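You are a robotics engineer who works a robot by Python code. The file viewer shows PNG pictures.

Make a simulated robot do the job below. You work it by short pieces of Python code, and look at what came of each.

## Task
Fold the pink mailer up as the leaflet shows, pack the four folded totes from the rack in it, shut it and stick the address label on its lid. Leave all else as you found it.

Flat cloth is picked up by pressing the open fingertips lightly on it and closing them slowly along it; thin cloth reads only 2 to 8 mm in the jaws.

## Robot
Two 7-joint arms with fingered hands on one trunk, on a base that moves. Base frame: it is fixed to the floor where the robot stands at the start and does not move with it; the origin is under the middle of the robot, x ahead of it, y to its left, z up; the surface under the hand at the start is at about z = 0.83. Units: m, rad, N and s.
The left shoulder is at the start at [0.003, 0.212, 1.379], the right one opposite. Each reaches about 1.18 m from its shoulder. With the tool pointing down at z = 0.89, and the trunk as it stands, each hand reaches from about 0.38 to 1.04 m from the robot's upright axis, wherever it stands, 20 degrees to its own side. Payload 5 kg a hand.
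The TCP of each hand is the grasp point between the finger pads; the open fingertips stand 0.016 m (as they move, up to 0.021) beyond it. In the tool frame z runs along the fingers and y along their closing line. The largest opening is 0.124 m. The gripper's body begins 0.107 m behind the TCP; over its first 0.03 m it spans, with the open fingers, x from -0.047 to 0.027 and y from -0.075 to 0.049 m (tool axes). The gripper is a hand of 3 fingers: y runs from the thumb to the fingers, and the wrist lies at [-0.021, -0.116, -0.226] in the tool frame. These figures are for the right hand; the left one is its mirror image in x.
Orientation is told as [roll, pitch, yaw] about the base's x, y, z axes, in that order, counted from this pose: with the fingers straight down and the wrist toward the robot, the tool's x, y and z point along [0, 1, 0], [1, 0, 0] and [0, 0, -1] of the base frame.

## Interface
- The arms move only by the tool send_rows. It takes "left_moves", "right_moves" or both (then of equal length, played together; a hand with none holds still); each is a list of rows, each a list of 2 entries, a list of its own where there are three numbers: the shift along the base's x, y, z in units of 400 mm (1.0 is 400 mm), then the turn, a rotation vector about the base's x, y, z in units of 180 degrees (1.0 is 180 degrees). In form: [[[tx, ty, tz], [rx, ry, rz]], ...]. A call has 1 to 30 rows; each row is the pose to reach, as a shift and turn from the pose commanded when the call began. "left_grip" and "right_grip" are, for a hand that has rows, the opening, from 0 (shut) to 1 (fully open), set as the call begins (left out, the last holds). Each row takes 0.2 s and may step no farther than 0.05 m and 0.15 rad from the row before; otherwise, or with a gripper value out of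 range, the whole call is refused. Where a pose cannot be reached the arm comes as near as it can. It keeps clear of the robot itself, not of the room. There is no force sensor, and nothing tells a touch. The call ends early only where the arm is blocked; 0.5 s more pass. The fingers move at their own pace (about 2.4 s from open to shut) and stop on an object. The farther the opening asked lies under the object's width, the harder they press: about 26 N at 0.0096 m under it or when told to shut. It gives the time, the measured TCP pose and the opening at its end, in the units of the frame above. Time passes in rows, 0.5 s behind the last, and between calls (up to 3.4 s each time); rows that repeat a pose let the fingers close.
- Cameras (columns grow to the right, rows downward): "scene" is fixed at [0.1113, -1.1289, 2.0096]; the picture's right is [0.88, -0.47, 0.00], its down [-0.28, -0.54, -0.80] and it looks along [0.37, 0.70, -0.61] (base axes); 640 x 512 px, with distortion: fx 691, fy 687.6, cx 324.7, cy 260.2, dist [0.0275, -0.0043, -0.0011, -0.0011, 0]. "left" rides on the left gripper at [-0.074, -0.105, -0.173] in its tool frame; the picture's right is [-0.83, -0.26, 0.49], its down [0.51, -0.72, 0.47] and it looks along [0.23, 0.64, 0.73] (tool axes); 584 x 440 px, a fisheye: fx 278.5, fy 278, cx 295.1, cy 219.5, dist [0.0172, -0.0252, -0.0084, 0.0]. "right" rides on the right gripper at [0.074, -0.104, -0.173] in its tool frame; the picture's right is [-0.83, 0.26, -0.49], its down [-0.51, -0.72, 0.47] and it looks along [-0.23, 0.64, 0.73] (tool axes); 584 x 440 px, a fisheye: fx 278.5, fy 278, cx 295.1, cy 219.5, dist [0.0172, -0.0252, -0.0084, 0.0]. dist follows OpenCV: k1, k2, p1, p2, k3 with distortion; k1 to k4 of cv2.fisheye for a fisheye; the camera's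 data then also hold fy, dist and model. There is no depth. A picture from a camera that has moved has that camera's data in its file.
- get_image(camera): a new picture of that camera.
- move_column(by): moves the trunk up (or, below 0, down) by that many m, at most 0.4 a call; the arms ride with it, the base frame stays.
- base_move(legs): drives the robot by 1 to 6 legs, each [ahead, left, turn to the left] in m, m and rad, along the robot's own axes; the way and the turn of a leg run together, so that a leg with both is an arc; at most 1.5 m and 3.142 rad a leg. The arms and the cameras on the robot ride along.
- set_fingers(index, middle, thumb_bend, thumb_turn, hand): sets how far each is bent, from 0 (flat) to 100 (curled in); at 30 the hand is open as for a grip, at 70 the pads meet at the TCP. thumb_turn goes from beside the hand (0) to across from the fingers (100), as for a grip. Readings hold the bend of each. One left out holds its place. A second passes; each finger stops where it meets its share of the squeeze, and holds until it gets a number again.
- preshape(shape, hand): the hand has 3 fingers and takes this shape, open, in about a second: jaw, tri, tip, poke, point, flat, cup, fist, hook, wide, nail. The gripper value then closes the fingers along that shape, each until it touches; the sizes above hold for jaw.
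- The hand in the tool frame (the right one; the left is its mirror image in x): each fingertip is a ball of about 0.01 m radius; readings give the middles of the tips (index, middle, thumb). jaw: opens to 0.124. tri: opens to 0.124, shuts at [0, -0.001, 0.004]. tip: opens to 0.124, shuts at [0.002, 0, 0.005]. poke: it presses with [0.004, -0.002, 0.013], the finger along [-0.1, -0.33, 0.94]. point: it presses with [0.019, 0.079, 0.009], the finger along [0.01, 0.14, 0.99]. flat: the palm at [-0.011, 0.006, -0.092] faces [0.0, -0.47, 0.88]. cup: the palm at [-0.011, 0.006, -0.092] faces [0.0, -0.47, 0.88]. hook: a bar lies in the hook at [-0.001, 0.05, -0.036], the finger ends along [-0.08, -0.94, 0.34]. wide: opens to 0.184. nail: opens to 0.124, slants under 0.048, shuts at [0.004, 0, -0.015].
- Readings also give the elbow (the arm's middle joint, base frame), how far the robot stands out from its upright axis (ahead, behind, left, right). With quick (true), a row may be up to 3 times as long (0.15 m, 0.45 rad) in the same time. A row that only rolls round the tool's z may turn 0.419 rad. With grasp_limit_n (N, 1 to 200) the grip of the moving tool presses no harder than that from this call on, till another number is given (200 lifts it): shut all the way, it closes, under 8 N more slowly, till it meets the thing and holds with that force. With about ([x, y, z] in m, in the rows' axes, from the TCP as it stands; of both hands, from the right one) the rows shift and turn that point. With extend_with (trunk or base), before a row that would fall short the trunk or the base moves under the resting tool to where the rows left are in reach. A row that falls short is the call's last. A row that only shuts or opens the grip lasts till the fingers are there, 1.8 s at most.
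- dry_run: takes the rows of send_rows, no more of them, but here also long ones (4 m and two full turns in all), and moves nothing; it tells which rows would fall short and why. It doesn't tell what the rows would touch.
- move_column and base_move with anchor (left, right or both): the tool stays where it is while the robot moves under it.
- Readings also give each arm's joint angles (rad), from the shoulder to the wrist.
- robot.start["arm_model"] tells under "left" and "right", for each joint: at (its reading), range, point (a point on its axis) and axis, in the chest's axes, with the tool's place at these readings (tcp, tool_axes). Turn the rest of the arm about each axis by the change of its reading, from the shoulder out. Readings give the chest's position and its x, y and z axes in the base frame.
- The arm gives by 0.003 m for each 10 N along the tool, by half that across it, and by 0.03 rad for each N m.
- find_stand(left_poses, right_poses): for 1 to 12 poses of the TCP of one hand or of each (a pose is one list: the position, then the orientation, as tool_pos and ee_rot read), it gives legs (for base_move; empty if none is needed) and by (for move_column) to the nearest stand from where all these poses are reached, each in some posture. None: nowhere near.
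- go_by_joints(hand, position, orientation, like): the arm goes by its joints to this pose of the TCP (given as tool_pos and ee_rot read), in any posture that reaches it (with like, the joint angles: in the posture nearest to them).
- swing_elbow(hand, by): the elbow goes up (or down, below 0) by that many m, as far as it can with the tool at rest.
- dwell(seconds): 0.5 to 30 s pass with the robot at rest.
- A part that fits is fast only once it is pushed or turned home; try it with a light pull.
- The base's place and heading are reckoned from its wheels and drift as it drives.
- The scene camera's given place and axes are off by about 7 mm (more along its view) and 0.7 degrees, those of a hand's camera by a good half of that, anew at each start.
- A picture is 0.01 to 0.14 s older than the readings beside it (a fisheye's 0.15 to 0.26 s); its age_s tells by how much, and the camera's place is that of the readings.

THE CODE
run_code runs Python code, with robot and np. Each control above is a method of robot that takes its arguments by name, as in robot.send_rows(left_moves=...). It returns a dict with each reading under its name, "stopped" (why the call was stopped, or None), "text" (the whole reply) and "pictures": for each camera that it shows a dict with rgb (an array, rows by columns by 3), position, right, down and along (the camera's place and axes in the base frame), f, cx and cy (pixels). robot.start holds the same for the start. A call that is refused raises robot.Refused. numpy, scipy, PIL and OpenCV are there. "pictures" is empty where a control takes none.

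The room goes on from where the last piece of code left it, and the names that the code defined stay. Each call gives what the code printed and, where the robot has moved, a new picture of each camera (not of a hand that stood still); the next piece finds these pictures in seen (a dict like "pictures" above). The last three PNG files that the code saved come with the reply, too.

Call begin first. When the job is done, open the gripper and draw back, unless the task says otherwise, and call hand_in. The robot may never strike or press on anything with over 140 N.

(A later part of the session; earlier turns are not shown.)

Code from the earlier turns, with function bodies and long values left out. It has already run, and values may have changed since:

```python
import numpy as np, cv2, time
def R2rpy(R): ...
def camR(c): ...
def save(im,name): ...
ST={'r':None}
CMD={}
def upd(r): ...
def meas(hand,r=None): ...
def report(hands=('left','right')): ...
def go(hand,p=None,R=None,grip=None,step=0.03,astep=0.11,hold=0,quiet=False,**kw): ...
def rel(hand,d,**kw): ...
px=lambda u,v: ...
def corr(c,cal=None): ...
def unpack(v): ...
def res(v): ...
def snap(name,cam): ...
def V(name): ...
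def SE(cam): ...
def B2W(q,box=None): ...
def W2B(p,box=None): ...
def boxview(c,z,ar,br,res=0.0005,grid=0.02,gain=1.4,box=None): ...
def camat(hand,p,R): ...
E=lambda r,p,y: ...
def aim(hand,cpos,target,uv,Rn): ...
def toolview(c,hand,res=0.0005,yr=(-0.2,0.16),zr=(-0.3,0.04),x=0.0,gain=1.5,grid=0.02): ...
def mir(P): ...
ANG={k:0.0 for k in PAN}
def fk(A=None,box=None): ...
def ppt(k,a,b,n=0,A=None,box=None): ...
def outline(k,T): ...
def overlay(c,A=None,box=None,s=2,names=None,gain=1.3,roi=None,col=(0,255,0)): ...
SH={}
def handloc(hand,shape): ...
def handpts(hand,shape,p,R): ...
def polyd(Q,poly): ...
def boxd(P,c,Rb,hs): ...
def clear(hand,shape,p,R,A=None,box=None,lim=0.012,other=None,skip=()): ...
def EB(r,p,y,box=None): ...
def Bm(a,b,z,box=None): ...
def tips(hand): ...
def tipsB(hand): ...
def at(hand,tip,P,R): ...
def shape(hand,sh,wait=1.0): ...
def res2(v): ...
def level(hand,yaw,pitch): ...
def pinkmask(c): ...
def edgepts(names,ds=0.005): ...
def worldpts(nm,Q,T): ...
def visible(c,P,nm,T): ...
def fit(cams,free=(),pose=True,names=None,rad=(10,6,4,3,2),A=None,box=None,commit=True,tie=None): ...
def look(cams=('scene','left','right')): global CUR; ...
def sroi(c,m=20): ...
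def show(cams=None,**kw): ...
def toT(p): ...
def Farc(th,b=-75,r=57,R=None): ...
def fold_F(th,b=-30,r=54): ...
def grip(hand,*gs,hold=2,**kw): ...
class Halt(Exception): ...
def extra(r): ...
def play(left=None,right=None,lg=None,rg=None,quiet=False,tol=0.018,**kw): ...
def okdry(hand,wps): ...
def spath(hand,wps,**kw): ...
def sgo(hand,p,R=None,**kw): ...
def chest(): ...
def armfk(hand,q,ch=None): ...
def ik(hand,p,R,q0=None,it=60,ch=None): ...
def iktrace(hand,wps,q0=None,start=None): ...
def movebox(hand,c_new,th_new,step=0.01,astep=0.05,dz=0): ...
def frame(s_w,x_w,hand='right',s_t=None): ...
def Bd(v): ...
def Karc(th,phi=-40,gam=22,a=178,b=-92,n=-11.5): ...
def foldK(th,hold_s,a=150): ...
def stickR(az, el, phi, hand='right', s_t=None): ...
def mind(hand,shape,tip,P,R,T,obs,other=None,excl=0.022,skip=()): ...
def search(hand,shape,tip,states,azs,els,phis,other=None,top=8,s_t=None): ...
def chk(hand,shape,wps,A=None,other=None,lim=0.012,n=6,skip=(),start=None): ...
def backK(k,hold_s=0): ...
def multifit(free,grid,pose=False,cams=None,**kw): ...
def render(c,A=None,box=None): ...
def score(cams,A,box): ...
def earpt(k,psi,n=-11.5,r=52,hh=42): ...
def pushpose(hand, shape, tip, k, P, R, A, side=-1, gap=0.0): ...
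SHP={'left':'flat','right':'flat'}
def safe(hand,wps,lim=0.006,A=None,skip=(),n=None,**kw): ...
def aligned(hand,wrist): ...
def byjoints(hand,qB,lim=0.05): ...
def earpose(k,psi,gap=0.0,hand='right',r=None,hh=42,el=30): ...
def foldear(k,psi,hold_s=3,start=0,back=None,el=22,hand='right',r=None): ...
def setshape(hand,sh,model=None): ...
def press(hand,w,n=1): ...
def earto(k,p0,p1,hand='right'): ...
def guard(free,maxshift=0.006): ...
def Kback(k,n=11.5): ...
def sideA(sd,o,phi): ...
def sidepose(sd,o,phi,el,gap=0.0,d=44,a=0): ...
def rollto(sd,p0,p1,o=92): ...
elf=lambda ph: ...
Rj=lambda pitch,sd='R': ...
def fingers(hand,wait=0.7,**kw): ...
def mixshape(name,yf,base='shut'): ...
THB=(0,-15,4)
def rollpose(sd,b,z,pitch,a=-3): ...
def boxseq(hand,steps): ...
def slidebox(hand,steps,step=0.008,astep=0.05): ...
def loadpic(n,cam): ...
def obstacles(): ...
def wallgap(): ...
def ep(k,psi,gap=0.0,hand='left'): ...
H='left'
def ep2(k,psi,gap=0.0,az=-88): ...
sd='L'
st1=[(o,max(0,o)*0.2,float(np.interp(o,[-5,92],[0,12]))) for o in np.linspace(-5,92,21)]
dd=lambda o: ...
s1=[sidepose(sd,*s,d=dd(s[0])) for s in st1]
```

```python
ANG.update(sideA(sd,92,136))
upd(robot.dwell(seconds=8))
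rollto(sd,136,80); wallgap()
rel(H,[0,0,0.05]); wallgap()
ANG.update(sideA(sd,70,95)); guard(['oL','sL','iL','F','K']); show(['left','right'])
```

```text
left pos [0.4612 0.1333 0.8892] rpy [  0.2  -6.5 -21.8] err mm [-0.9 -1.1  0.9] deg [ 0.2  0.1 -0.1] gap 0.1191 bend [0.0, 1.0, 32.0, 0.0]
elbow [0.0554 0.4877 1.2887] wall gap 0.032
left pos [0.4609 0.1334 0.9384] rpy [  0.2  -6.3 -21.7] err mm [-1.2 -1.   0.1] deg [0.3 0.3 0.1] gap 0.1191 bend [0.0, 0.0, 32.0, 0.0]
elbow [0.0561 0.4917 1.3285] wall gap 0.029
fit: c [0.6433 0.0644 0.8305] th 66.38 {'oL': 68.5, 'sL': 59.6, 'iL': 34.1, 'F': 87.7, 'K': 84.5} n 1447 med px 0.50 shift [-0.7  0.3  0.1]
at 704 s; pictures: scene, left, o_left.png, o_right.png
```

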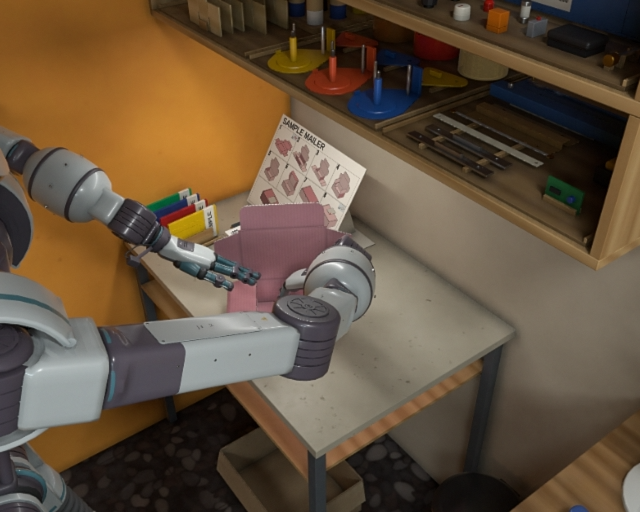

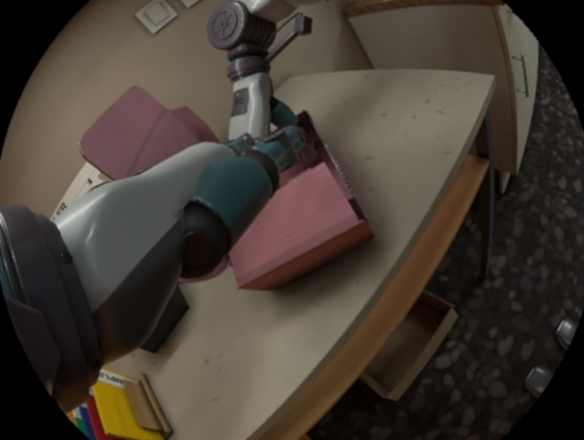

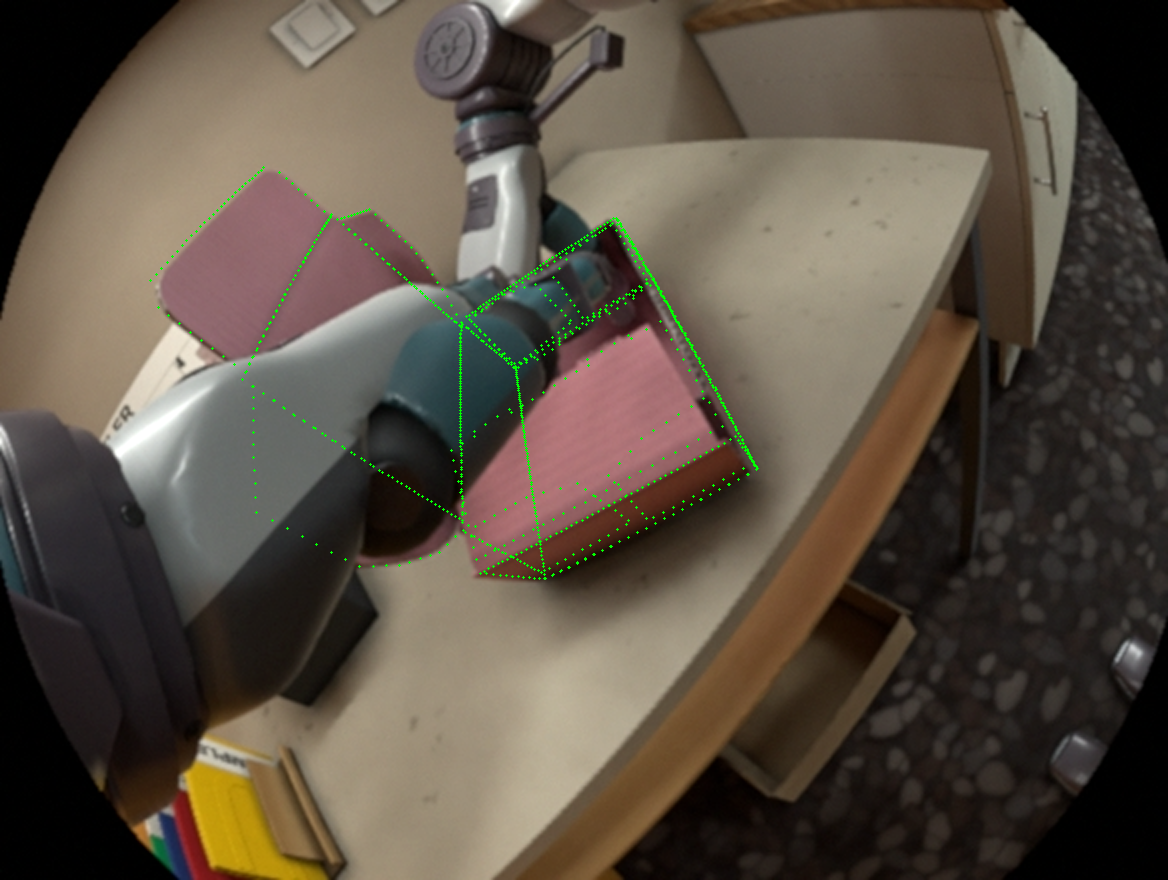

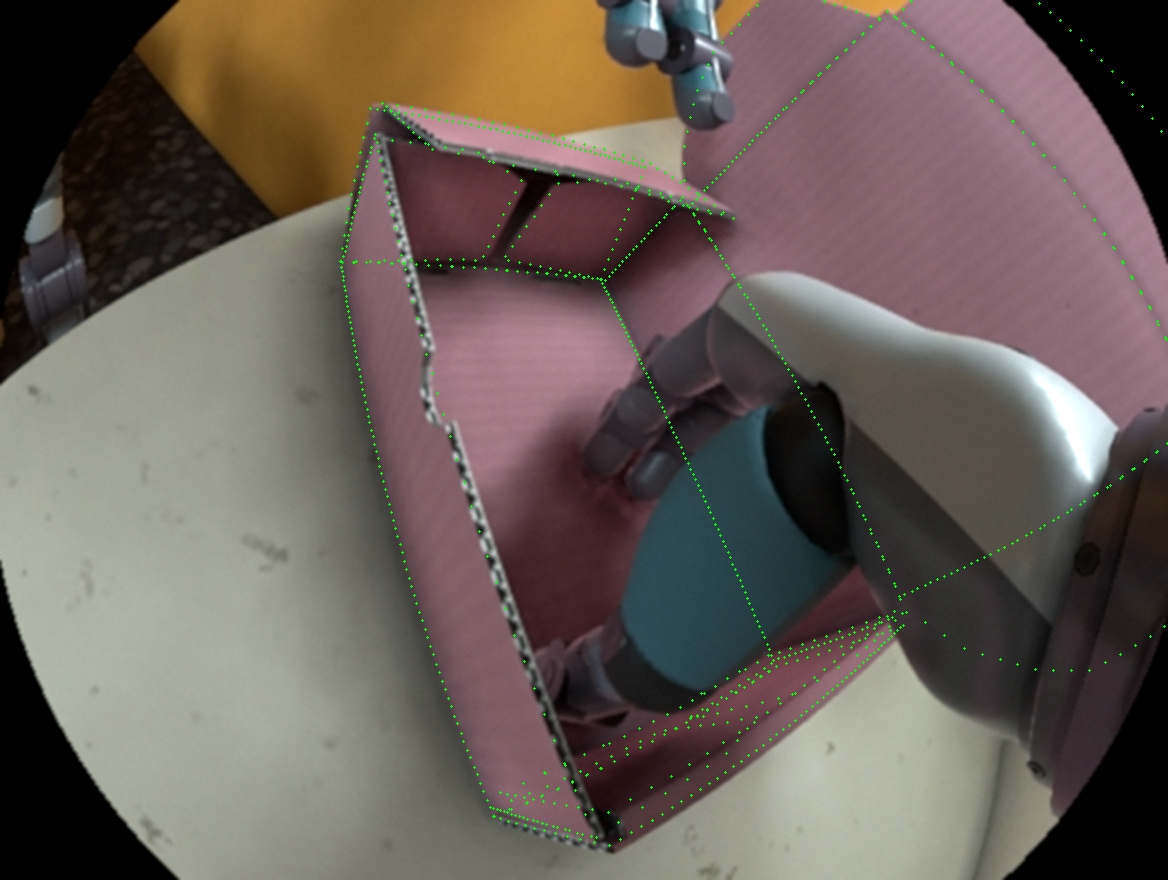

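```python
oth=(SHP['right'],*meas('right'))
w_free=(Bm(0,215,165),Rj(-35,sd))
seqR=[rollpose(sd,180,70,-52),rollpose(sd,168,42,-52),rollpose(sd,132,42,-52),rollpose(sd,131,41,-28),rollpose(sd,130,39,-5),rollpose(sd,129,20,0)]
print(THB, SH['roll'])
for w in [w_free]+seqR: print(w[0].round(3),np.degrees(R2rpy(w[1])).round(0),clear(H,'roll',*w,other=oth))
iktrace(H,[w_free]+seqR); okdry(H,[w_free]+seqR)
```

```text
(0, -15, 4) {'index': [(np.float64(10.0), np.float64(42.0), np.float64(-95.0), np.float64(10.0)), (np.float64(9.0), np.float64(59.18032786885246), np.float64(-37.0), np.float64(11.0)), (np.float64(9.0), np.float64(59.21311475409836), np.float64(-7.1803278688524586), np.float64(10.0)), (np.float64(8.59016393442623), np.float64(58.704918032786885), np.float64(4.409836065573771), np.float64(10.0))], 'middle': [(np.float64(-15.0), np.float64(48.0), np.float64(-100.0), np.float64(10.0)), (np.float64(-15.0), np.float64(72.1311475409836), np.float64(-49.540983606557376), np.float64(11.0)), (np.float64(-16.0), np.float64(66.75409836065575), np.float64(-15.540983606557377), np.float64(10.0)), (np.float64(-16.0), np.float64(59.295081967213115), np.float64(5.0), np.float64(10.0))], 'thumb': [(10, -33, -120, 15), (4, -33, -58, 16), (0, -22, -15, 11), (0, -15, 4, 10)]}
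[0.446 0.151 0.996] [ -0. -35. -24.] {}
[0.483 0.131 0.915] [  0. -52. -24.] {}
[0.494 0.127 0.887] [  0. -52. -24.] {'iL': (7.9, 'middle')}
[0.527 0.112 0.887] [  0. -52. -24.] {'eKL': (8.8, 'thumb'), 'eFL': (3.4, 'thumb'), 'oL': (-8.9, 'thumb'), 'sL': (9.0, 'thumb'), 'iL': (-3.1, 'middle')}
[0.532 0.11  0.882] [ -0. -28. -24.] {'eKL': (8.0, 'thumb'), 'eFL': (2.4, 'thumb'), 'oL': (-10.8, 'thumb'), 'sL': (-2.3, 'thumb'), 'iL': (-8.3, 'index')}
[0.536 0.108 0.875] [  0.  -5. -24.] {'eKL': (7.0, 'thumb'), 'eFL': (1.4, 'thumb'), 'oL': (-11.4, 'thumb'), 'sL': (-12.6, 'thumb'), 'iL': (-8.9, 'thumb'), 'other': (23.1, 'middle-index')}
[0.538 0.107 0.854] [  0.   0. -24.] {'base': (7.2, 'middle'), 'eKL': (5.2, 'thumb'), 'eFL': (0.3, 'thumb'), 'oL': (-14.4, 'thumb'), 'sL': (-15.2, 'thumb'), 'iL': (-10.4, 'thumb'), 'table': (9.0, 'middle'), 'other': (15.5, 'middle-index')}
  q [ 0.27  1.72 -1.07  2.34 -1.22 -0.6   2.44] err 0.000 margin 0.16 elbow [0.03 0.49 1.42] wrist [0.25 0.26 1.11]
  q [ 0.23  1.41 -1.13  2.06 -1.66 -0.84  2.63] err 0.000 margin 0.25 elbow [0.05 0.48 1.27] wrist [0.26 0.25 0.96]
  q [ 0.24  1.35 -1.13  2.   -1.69 -0.82  2.65] err 0.000 margin 0.36 elbow [0.06 0.48 1.24] wrist [0.27 0.25 0.93]
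  q [ 0.29  1.29 -1.11  1.97 -1.65 -0.76  2.62] err 0.000 margin 0.38 elbow [0.07 0.47 1.22] wrist [0.31 0.23 0.93]
  q [ 0.48  1.36 -1.14  2.1  -0.71 -0.41  1.86] err 0.000 margin 0.41 elbow [0.08 0.48 1.26] wrist [0.35 0.21 1.03]
  q [ 1.01  1.31 -1.51  2.1   0.48 -0.57  0.9 ] err 0.000 margin 0.40 elbow [0.15 0.47 1.28] wrist [0.42 0.18 1.09]
  q [ 1.05  1.27 -1.55  2.06  0.6  -0.62  0.81] err 0.000 margin 0.46 elbow [0.17 0.46 1.27] wrist [0.44 0.17 1.08]
at 704 s; pictures: scene
```

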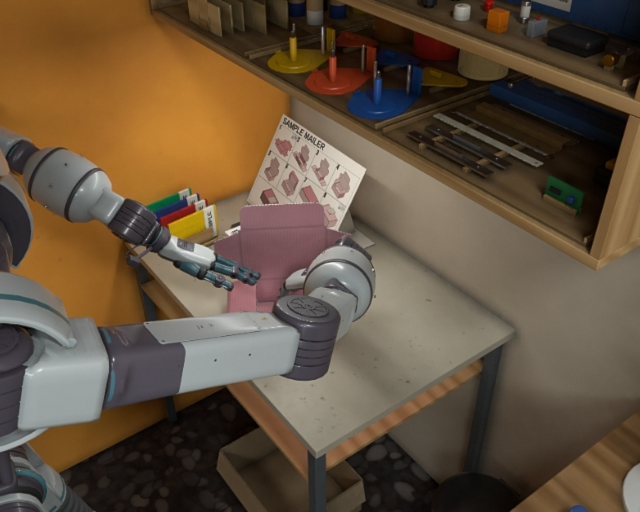

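```python
safe(H,[(CMD[H][0]+[0,0,0.04],CMD[H][1]),w_free]); wallgap()
setshape(H,'jaw'); grip(H,0.7,0.45,0.25,0.08); fingers(H,index=38,middle=38); SHP[H]='roll'
print(np.array(ST['r']['left_fingertips'])*1000)
safe(H,seqR[:1]); wallgap(); spath(H,seqR[1:2],step=0.012); print(tipsB(H))
guard(['oL','sL','iL']); show(['right'])
```

```text
left pos [0.4469 0.1486 0.9955] rpy [  0.3 -34.8 -23.8] err mm [ 0.6 -2.   0. ] deg [0.3 0.1 0. ] gap 0.1191 bend [0.0, 0.0, 32.0, 0.0]
elbow [0.0307 0.4969 1.4159] wall gap 0.020
left jaw [30.0, 30.0, 32.0, 99.0] [[-0.0091, 0.0719, 0.0041], [0.0146, 0.0716, 0.0048], [0.0006, -0.0733, 0.0021]]
left gap 0.01 [70.0, 69.0, 67.0, 100.0] [[-0.0081, 0.0107, 0.004], [0.0146, 0.0126, 0.0041], [-0.0014, -0.0112, 0.0016]]
left {'index': 38, 'middle': 38} [38.0, 38.0, 67.0, 100.0] [[-0.0094, 0.0588, 0.0053], [0.0162, 0.0592, 0.0053], [0.0005, -0.0169, 0.0045]] []
[[ -9.4  58.8   5.3]
 [ 16.2  59.2   5.3]
 [  0.5 -16.9   4.5]]
left pos [0.4836 0.1284 0.915 ] rpy [  0.2 -52.  -23.8] err mm [ 0.9 -3.   0.2] deg [ 0.1 -0.1 -0. ] gap 0.0608 bend [38.0, 38.0, 67.0, 100.0]
elbow [0.0634 0.486  1.2819] wall gap 0.035
left pos [0.4932 0.1259 0.8866] rpy [  0.3 -51.9 -23.7] err mm [-0.5 -0.7 -0.2] deg [0.2 0.  0.1] gap 0.0608 bend [38.0, 38.0, 67.0, 100.0]
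[[-13.2 121.7  99.1]
 [ 12.4 121.5  99.5]
 [ -3.3 169.   40. ]]
fit: c [0.6432 0.0641 0.8305] th 66.35 {'oL': 68.0, 'sL': 59.4, 'iL': 34.9} n 1222 med px 0.50 shift [-0.1 -0.3 -0. ]
at 720 s; pictures: scene, left, o_right.png
```

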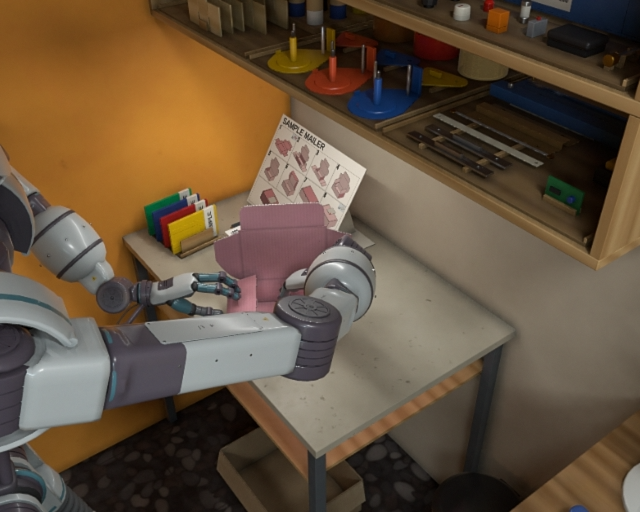

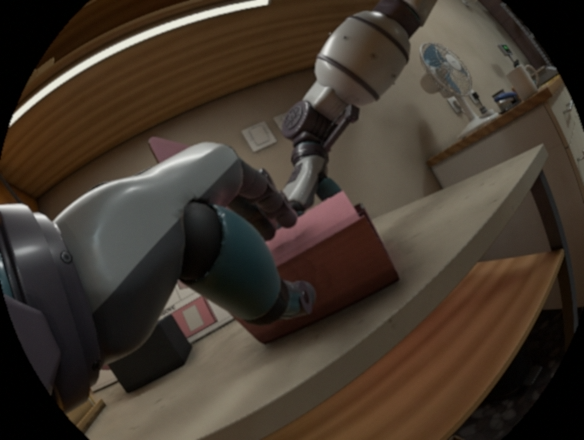

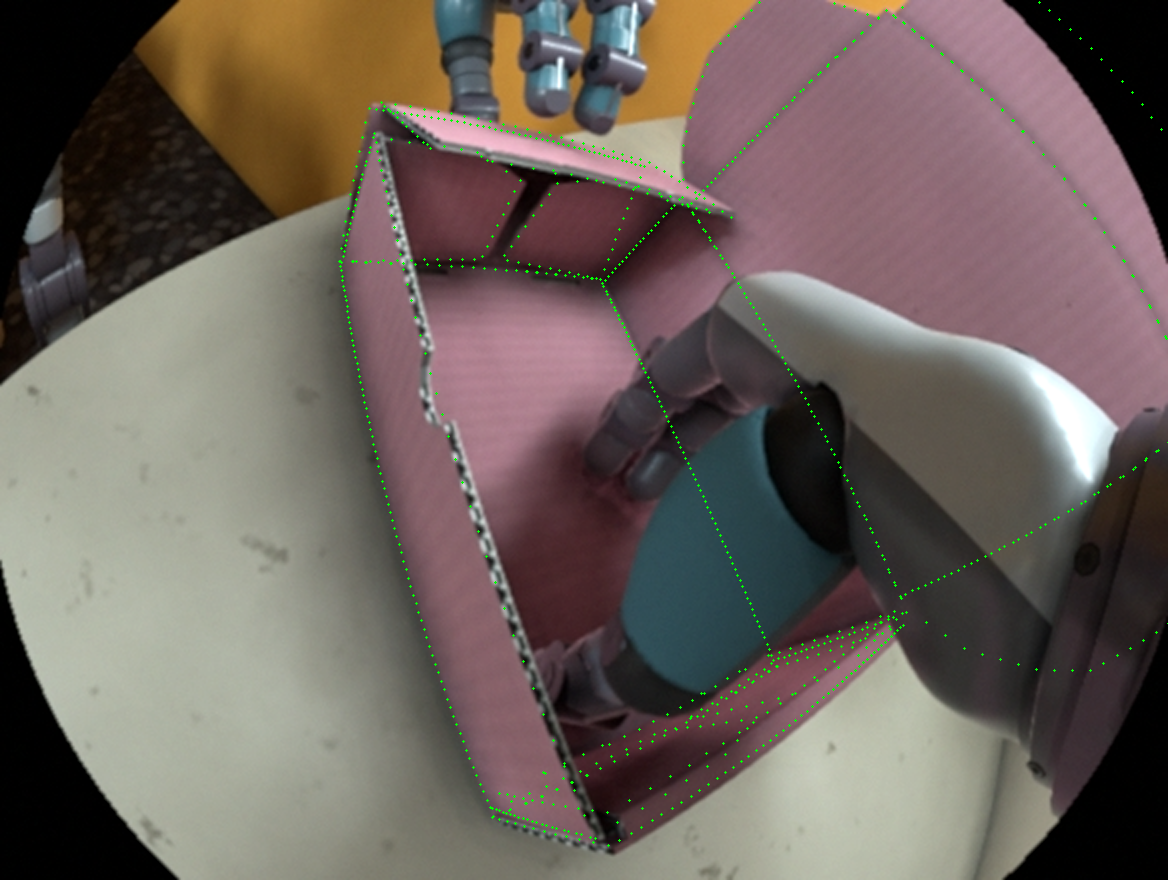

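```python
def rv(name='o_a'):
    c=snap('cur_right','right'); CUR['right']=c; save(overlay(c,roi=(130,10,410,200),s=4,names=['base','F','K']),name)
spath(H,seqR[2:3],step=0.008); print(tipsB(H)); rv('o_a')
spath(H,seqR[3:4],step=0.008,astep=0.06); print(tipsB(H)); wallgap(); rv('o_b')
fingers(H,index=48,middle=48); print(tipsB(H)); rv('o_c')
```

```text
left pos [0.5268 0.11   0.8859] rpy [  0.3 -51.9 -23.7] err mm [ 0.1 -2.1 -0.9] deg [0.2 0.1 0.1] gap 0.0608 bend [38.0, 38.0, 67.0, 100.0]
[[-14.1  84.5  98.3]
 [ 11.5  84.3  98.7]
 [ -4.1 131.9  39.3]]
left pos [0.5322 0.109  0.884 ] rpy [  0.3 -28.1 -24. ] err mm [-0.3 -0.6  1.9] deg [ 0.2 -0.2 -0.3] gap 0.0611 bend [38.0, 38.0, 67.0, 100.0]
[[-13.1  65.4  76.5]
 [ 12.5  64.9  76.8]
 [ -2.8 132.5  41.6]]
elbow [0.0975 0.4797 1.273 ] wall gap 0.046
left {'index': 48, 'middle': 48} [47.0, 47.0, 67.0, 100.0] [[-0.0079, 0.0452, 0.0044], [0.0172, 0.0449, 0.0051], [0.0001, -0.0175, 0.0047]] []
[[-11.6  77.4  72. ]
 [ 13.5  77.2  71.3]
 [ -3.2 132.4  42.1]]
at 725 s; pictures: scene, left, o_a.png, o_b.png, o_c.png
```

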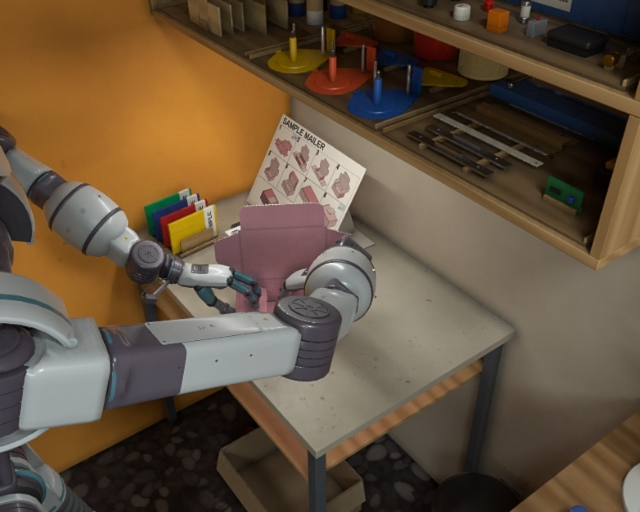

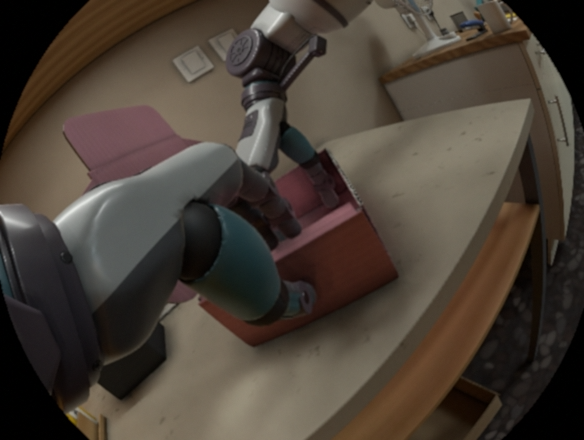

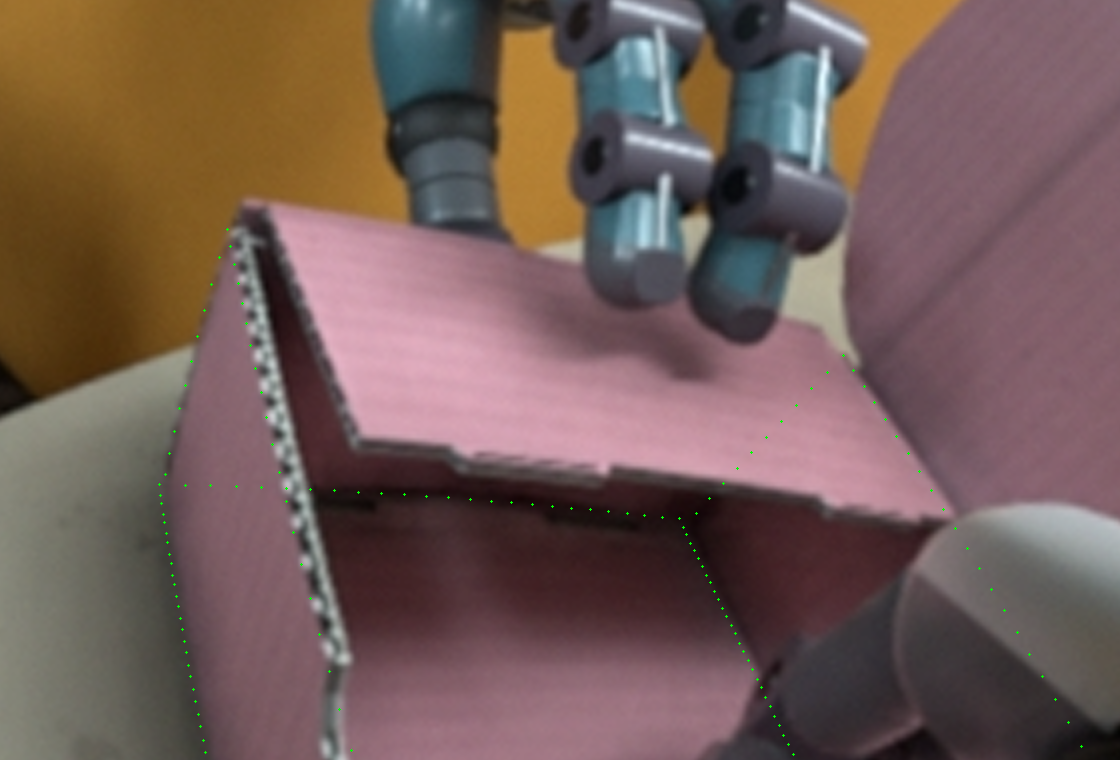

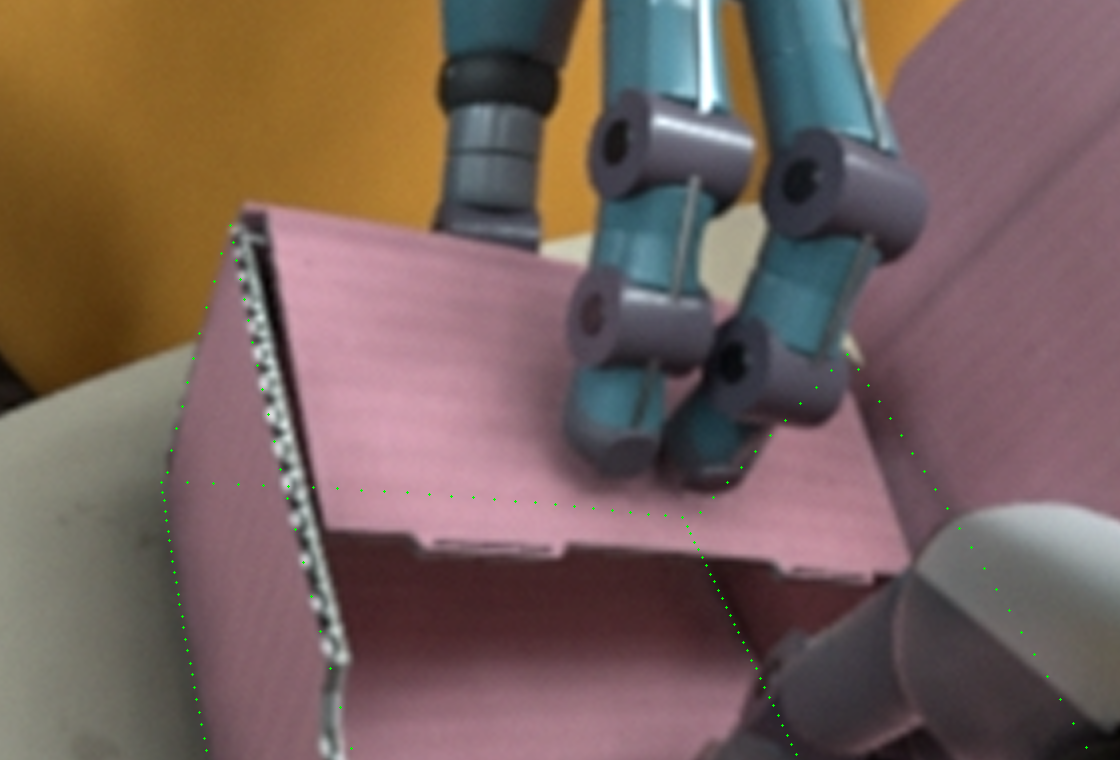

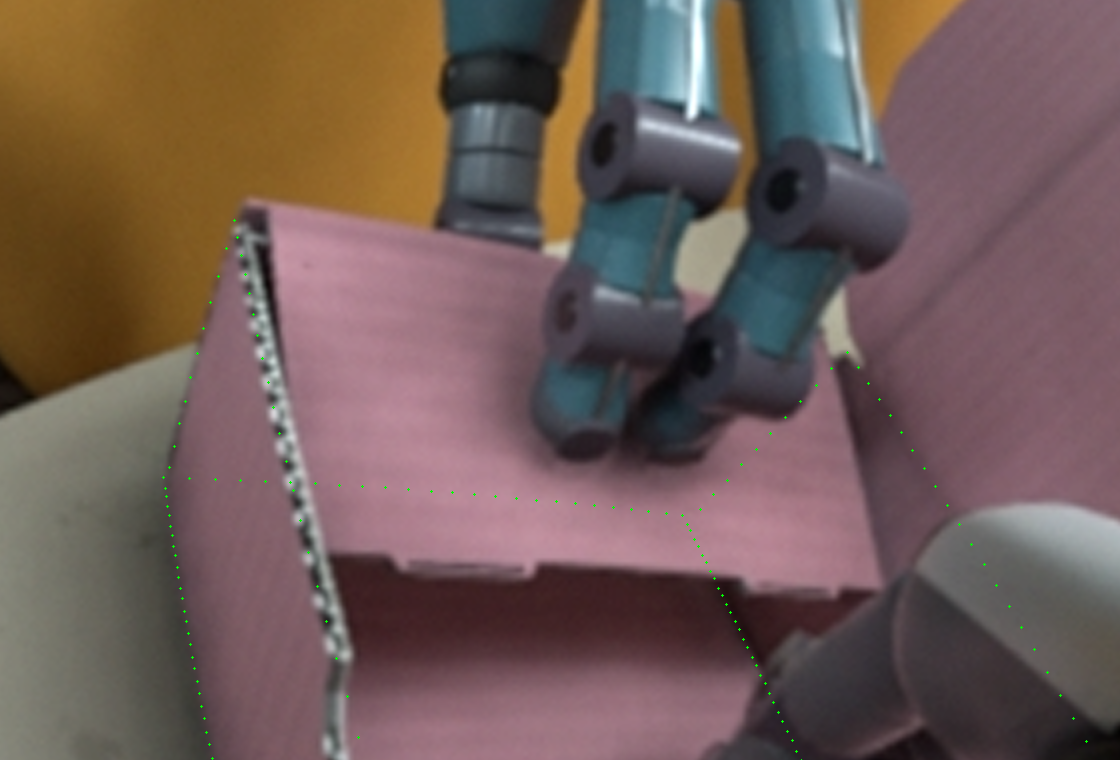

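```python
spath(H,seqR[4:5],step=0.008,astep=0.06); print(tipsB(H)); wallgap(); rv('o_a')
fingers(H,index=56,middle=56); print(tipsB(H))
spath(H,seqR[5:6],step=0.006,astep=0.05); print(tipsB(H)); rv('o_b')
fingers(H,index=64,middle=64); print(tipsB(H)); rv('o_c'); report()
```

```text
left pos [0.537  0.1072 0.8764] rpy [  0.3  -5.1 -23.5] err mm [ 0.7 -0.7  1.6] deg [ 0.2 -0.2  0.2] gap 0.0465 bend [47.0, 48.0, 68.0, 100.0]
[[-11.5  69.3  44.5]
 [ 12.2  70.7  44.9]
 [ -3.4 129.3  40.3]]
elbow [0.1552 0.4699 1.2914] wall gap 0.065
left {'index': 56, 'middle': 56} [62.0, 56.0, 67.0, 100.0] [[-0.0088, 0.0235, 0.0055], [0.0161, 0.0312, 0.0048], [0.0004, -0.0157, 0.0037]] []
[[-11.9  90.8  41.4]
 [ 13.   83.3  42.9]
 [ -2.8 130.1  39.9]]
left pos [0.538  0.1067 0.855 ] rpy [  0.2   0.  -23.9] err mm [ 0.4 -0.7  0.5] deg [ 0.2 -0.1 -0.3] gap 0.034 bend [55.0, 58.0, 67.0, 100.0]
[[-12.3  81.5  19.1]
 [ 13.   86.   18.6]
 [ -3.1 128.3  21. ]]
left {'index': 64, 'middle': 64} [59.0, 59.0, 67.0, 100.0] [[-0.0085, 0.0235, 0.0065], [0.0148, 0.0252, 0.0065], [0.0003, -0.0178, 0.0054]] []
[[-12.5  87.7  21. ]
 [ 10.8  85.9  21.1]
 [ -3.5 128.9  21.9]]
left pos [0.5398 0.1051 0.8579] rpy [  0.3  -0.3 -23.9] err mm [ 2.2 -2.3  3.4] deg [ 0.1 -0.4 -0.3] gap 0.0283 bend [59.0, 59.0, 67.0, 100.0]
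right pos [0.677  0.0403 0.8493] rpy [ -0.3  -0.5 114.8] err mm [-1.1  1.1  9.3] deg [ 0.3 -0.2 -0.2] gap 0.0764 bend [45.0, 45.0, 45.0, 99.0]
at 733 s; pictures: scene, left, o_a.png, o_b.png, o_c.png
```

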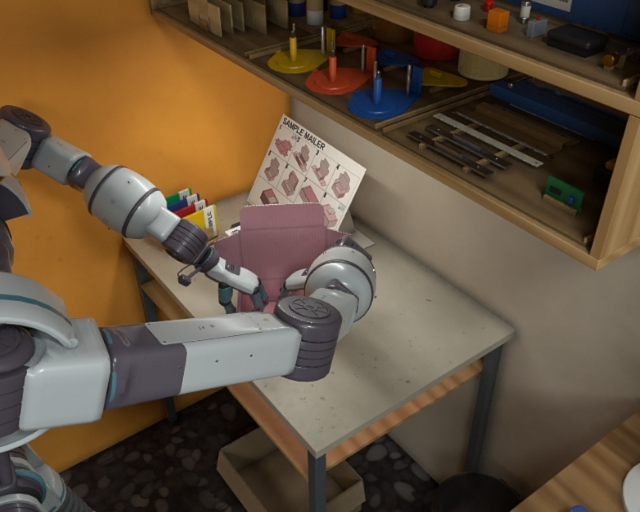

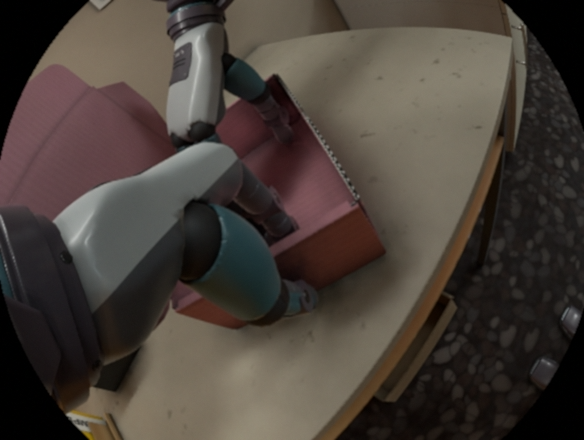

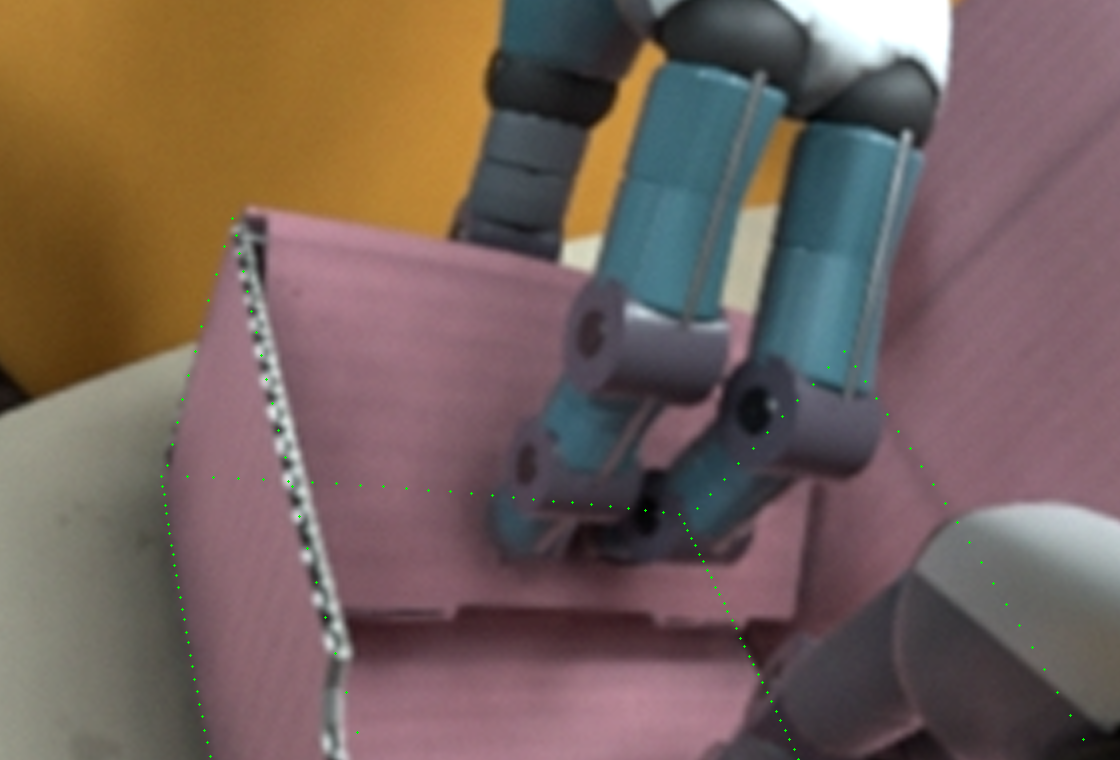

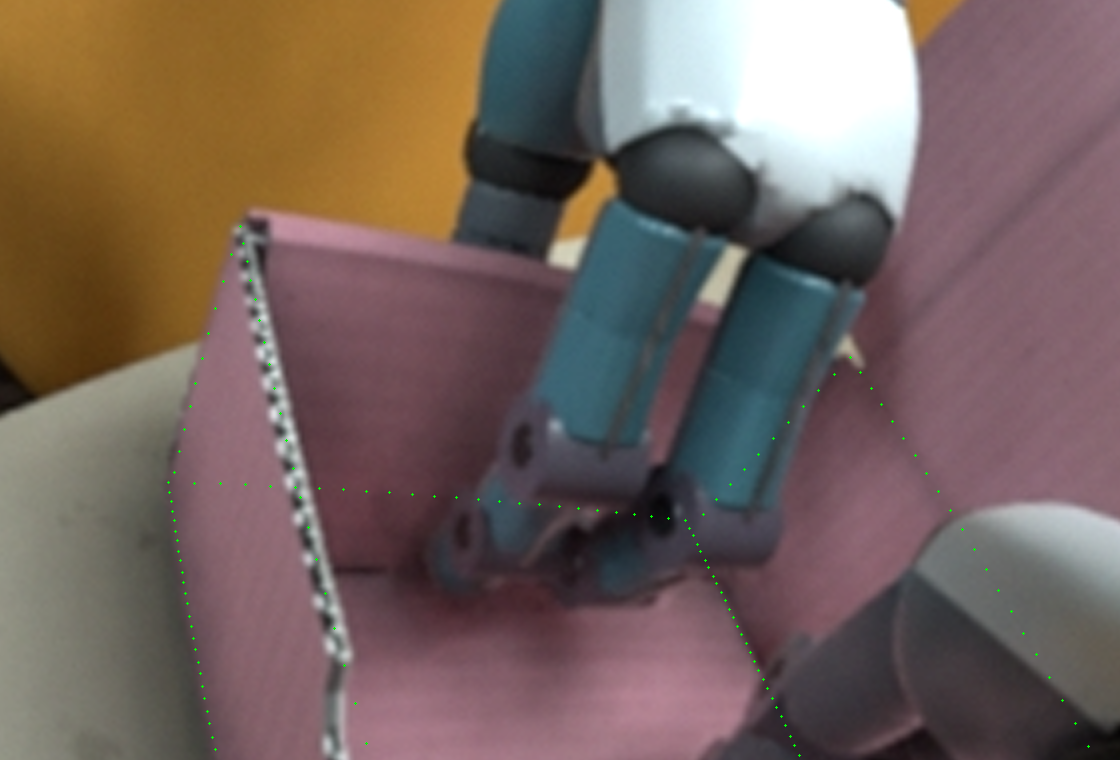

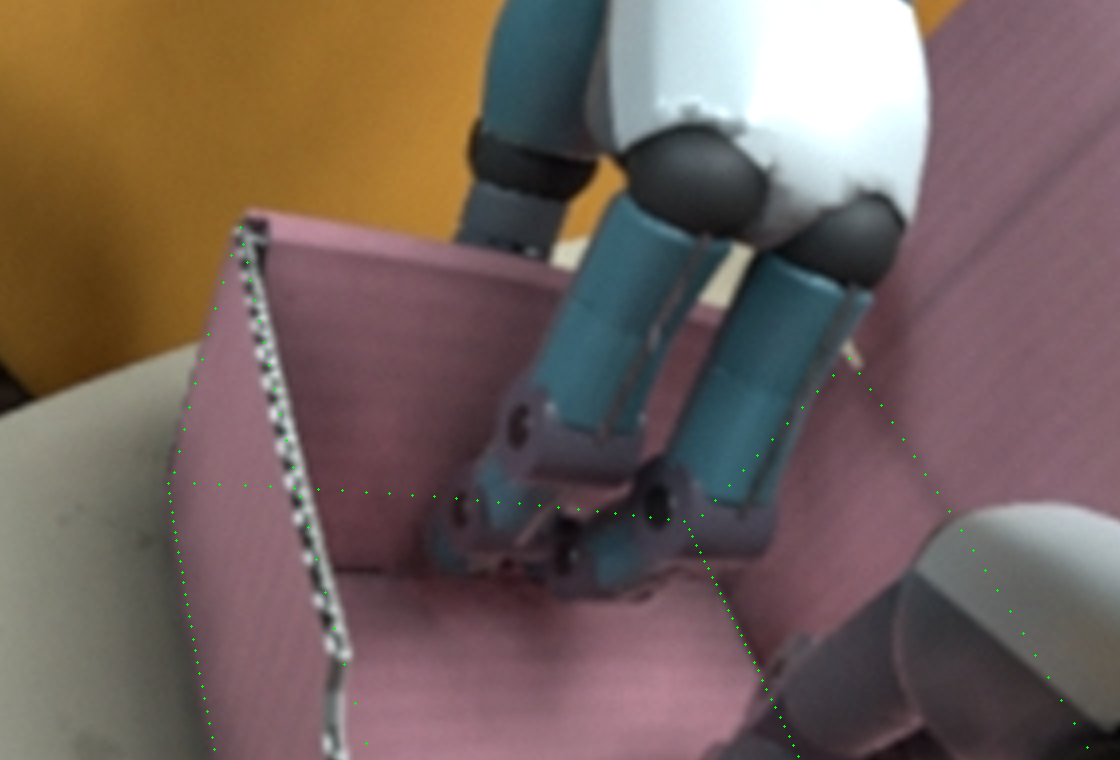

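```python
go(H,grip=0.0,hold=5); print(tipsB(H)); rv('o_a')
```

```text
left pos [0.5358 0.1086 0.8539] rpy [  0.3   0.2 -23.7] err mm [-1.8  1.2 -0.6] deg [ 0.4  0.1 -0. ] gap 0.0114 bend [68.0, 68.0, 68.0, 100.0]
[[-10.6 102.2  19.3]
 [ 12.9 101.5  19.6]
 [ -2.6 126.5  22.1]]
at 735 s; pictures: scene, left, o_a.png
```

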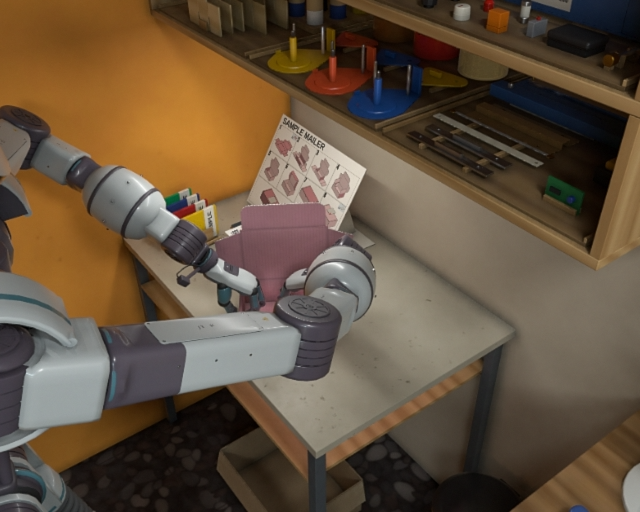

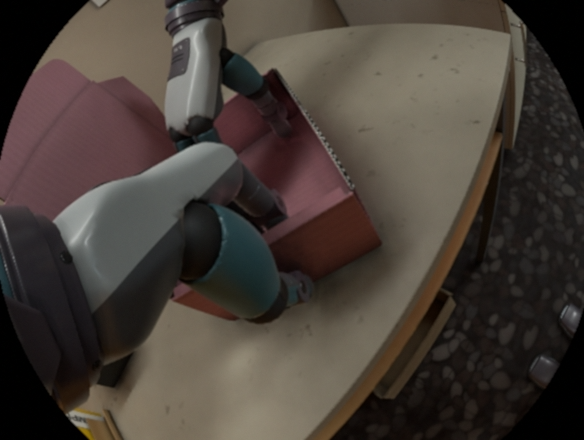

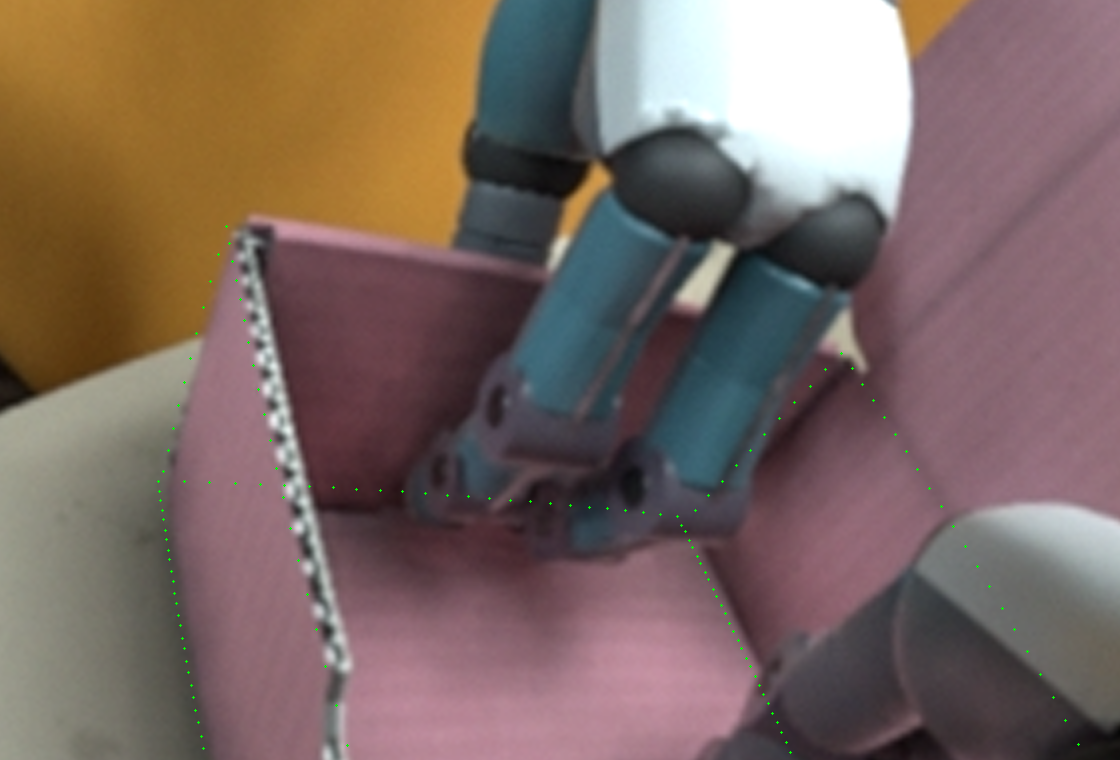

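```python
grip(H,0.2,0.35); SHP[H]='half'; rv('o_a')
rel(H,[0,0,0.11],step=0.015); wallgap()
ANG.update(oL=90,sL=90,iL=90,eKL=90,eFL=90)
guard(['oL','F','K']); rv('o_b'); show(['left'])
```

```text
left gap 0.0425 [56.0, 56.0, 57.0, 100.0] [[-0.0083, 0.0314, 0.0044], [0.0154, 0.0321, 0.0034], [-0.0002, -0.0329, 0.0025]]
left pos [0.5374 0.1056 0.9653] rpy [  0.2   0.2 -23.8] err mm [-0.2 -1.8  0.8] deg [ 0.3  0.1 -0.2] gap 0.0425 bend [56.0, 56.0, 57.0, 100.0]
elbow [0.1514 0.4765 1.3264] wall gap 0.058
fit: c [0.6469 0.0633 0.8305] th 66.24 {'oL': 88.0, 'F': 87.6, 'K': 84.9} n 1390 med px 0.50 shift [ 3.7 -0.8 -0.1]
at 741 s; pictures: scene, left, o_a.png, o_b.png, o_left.png
```

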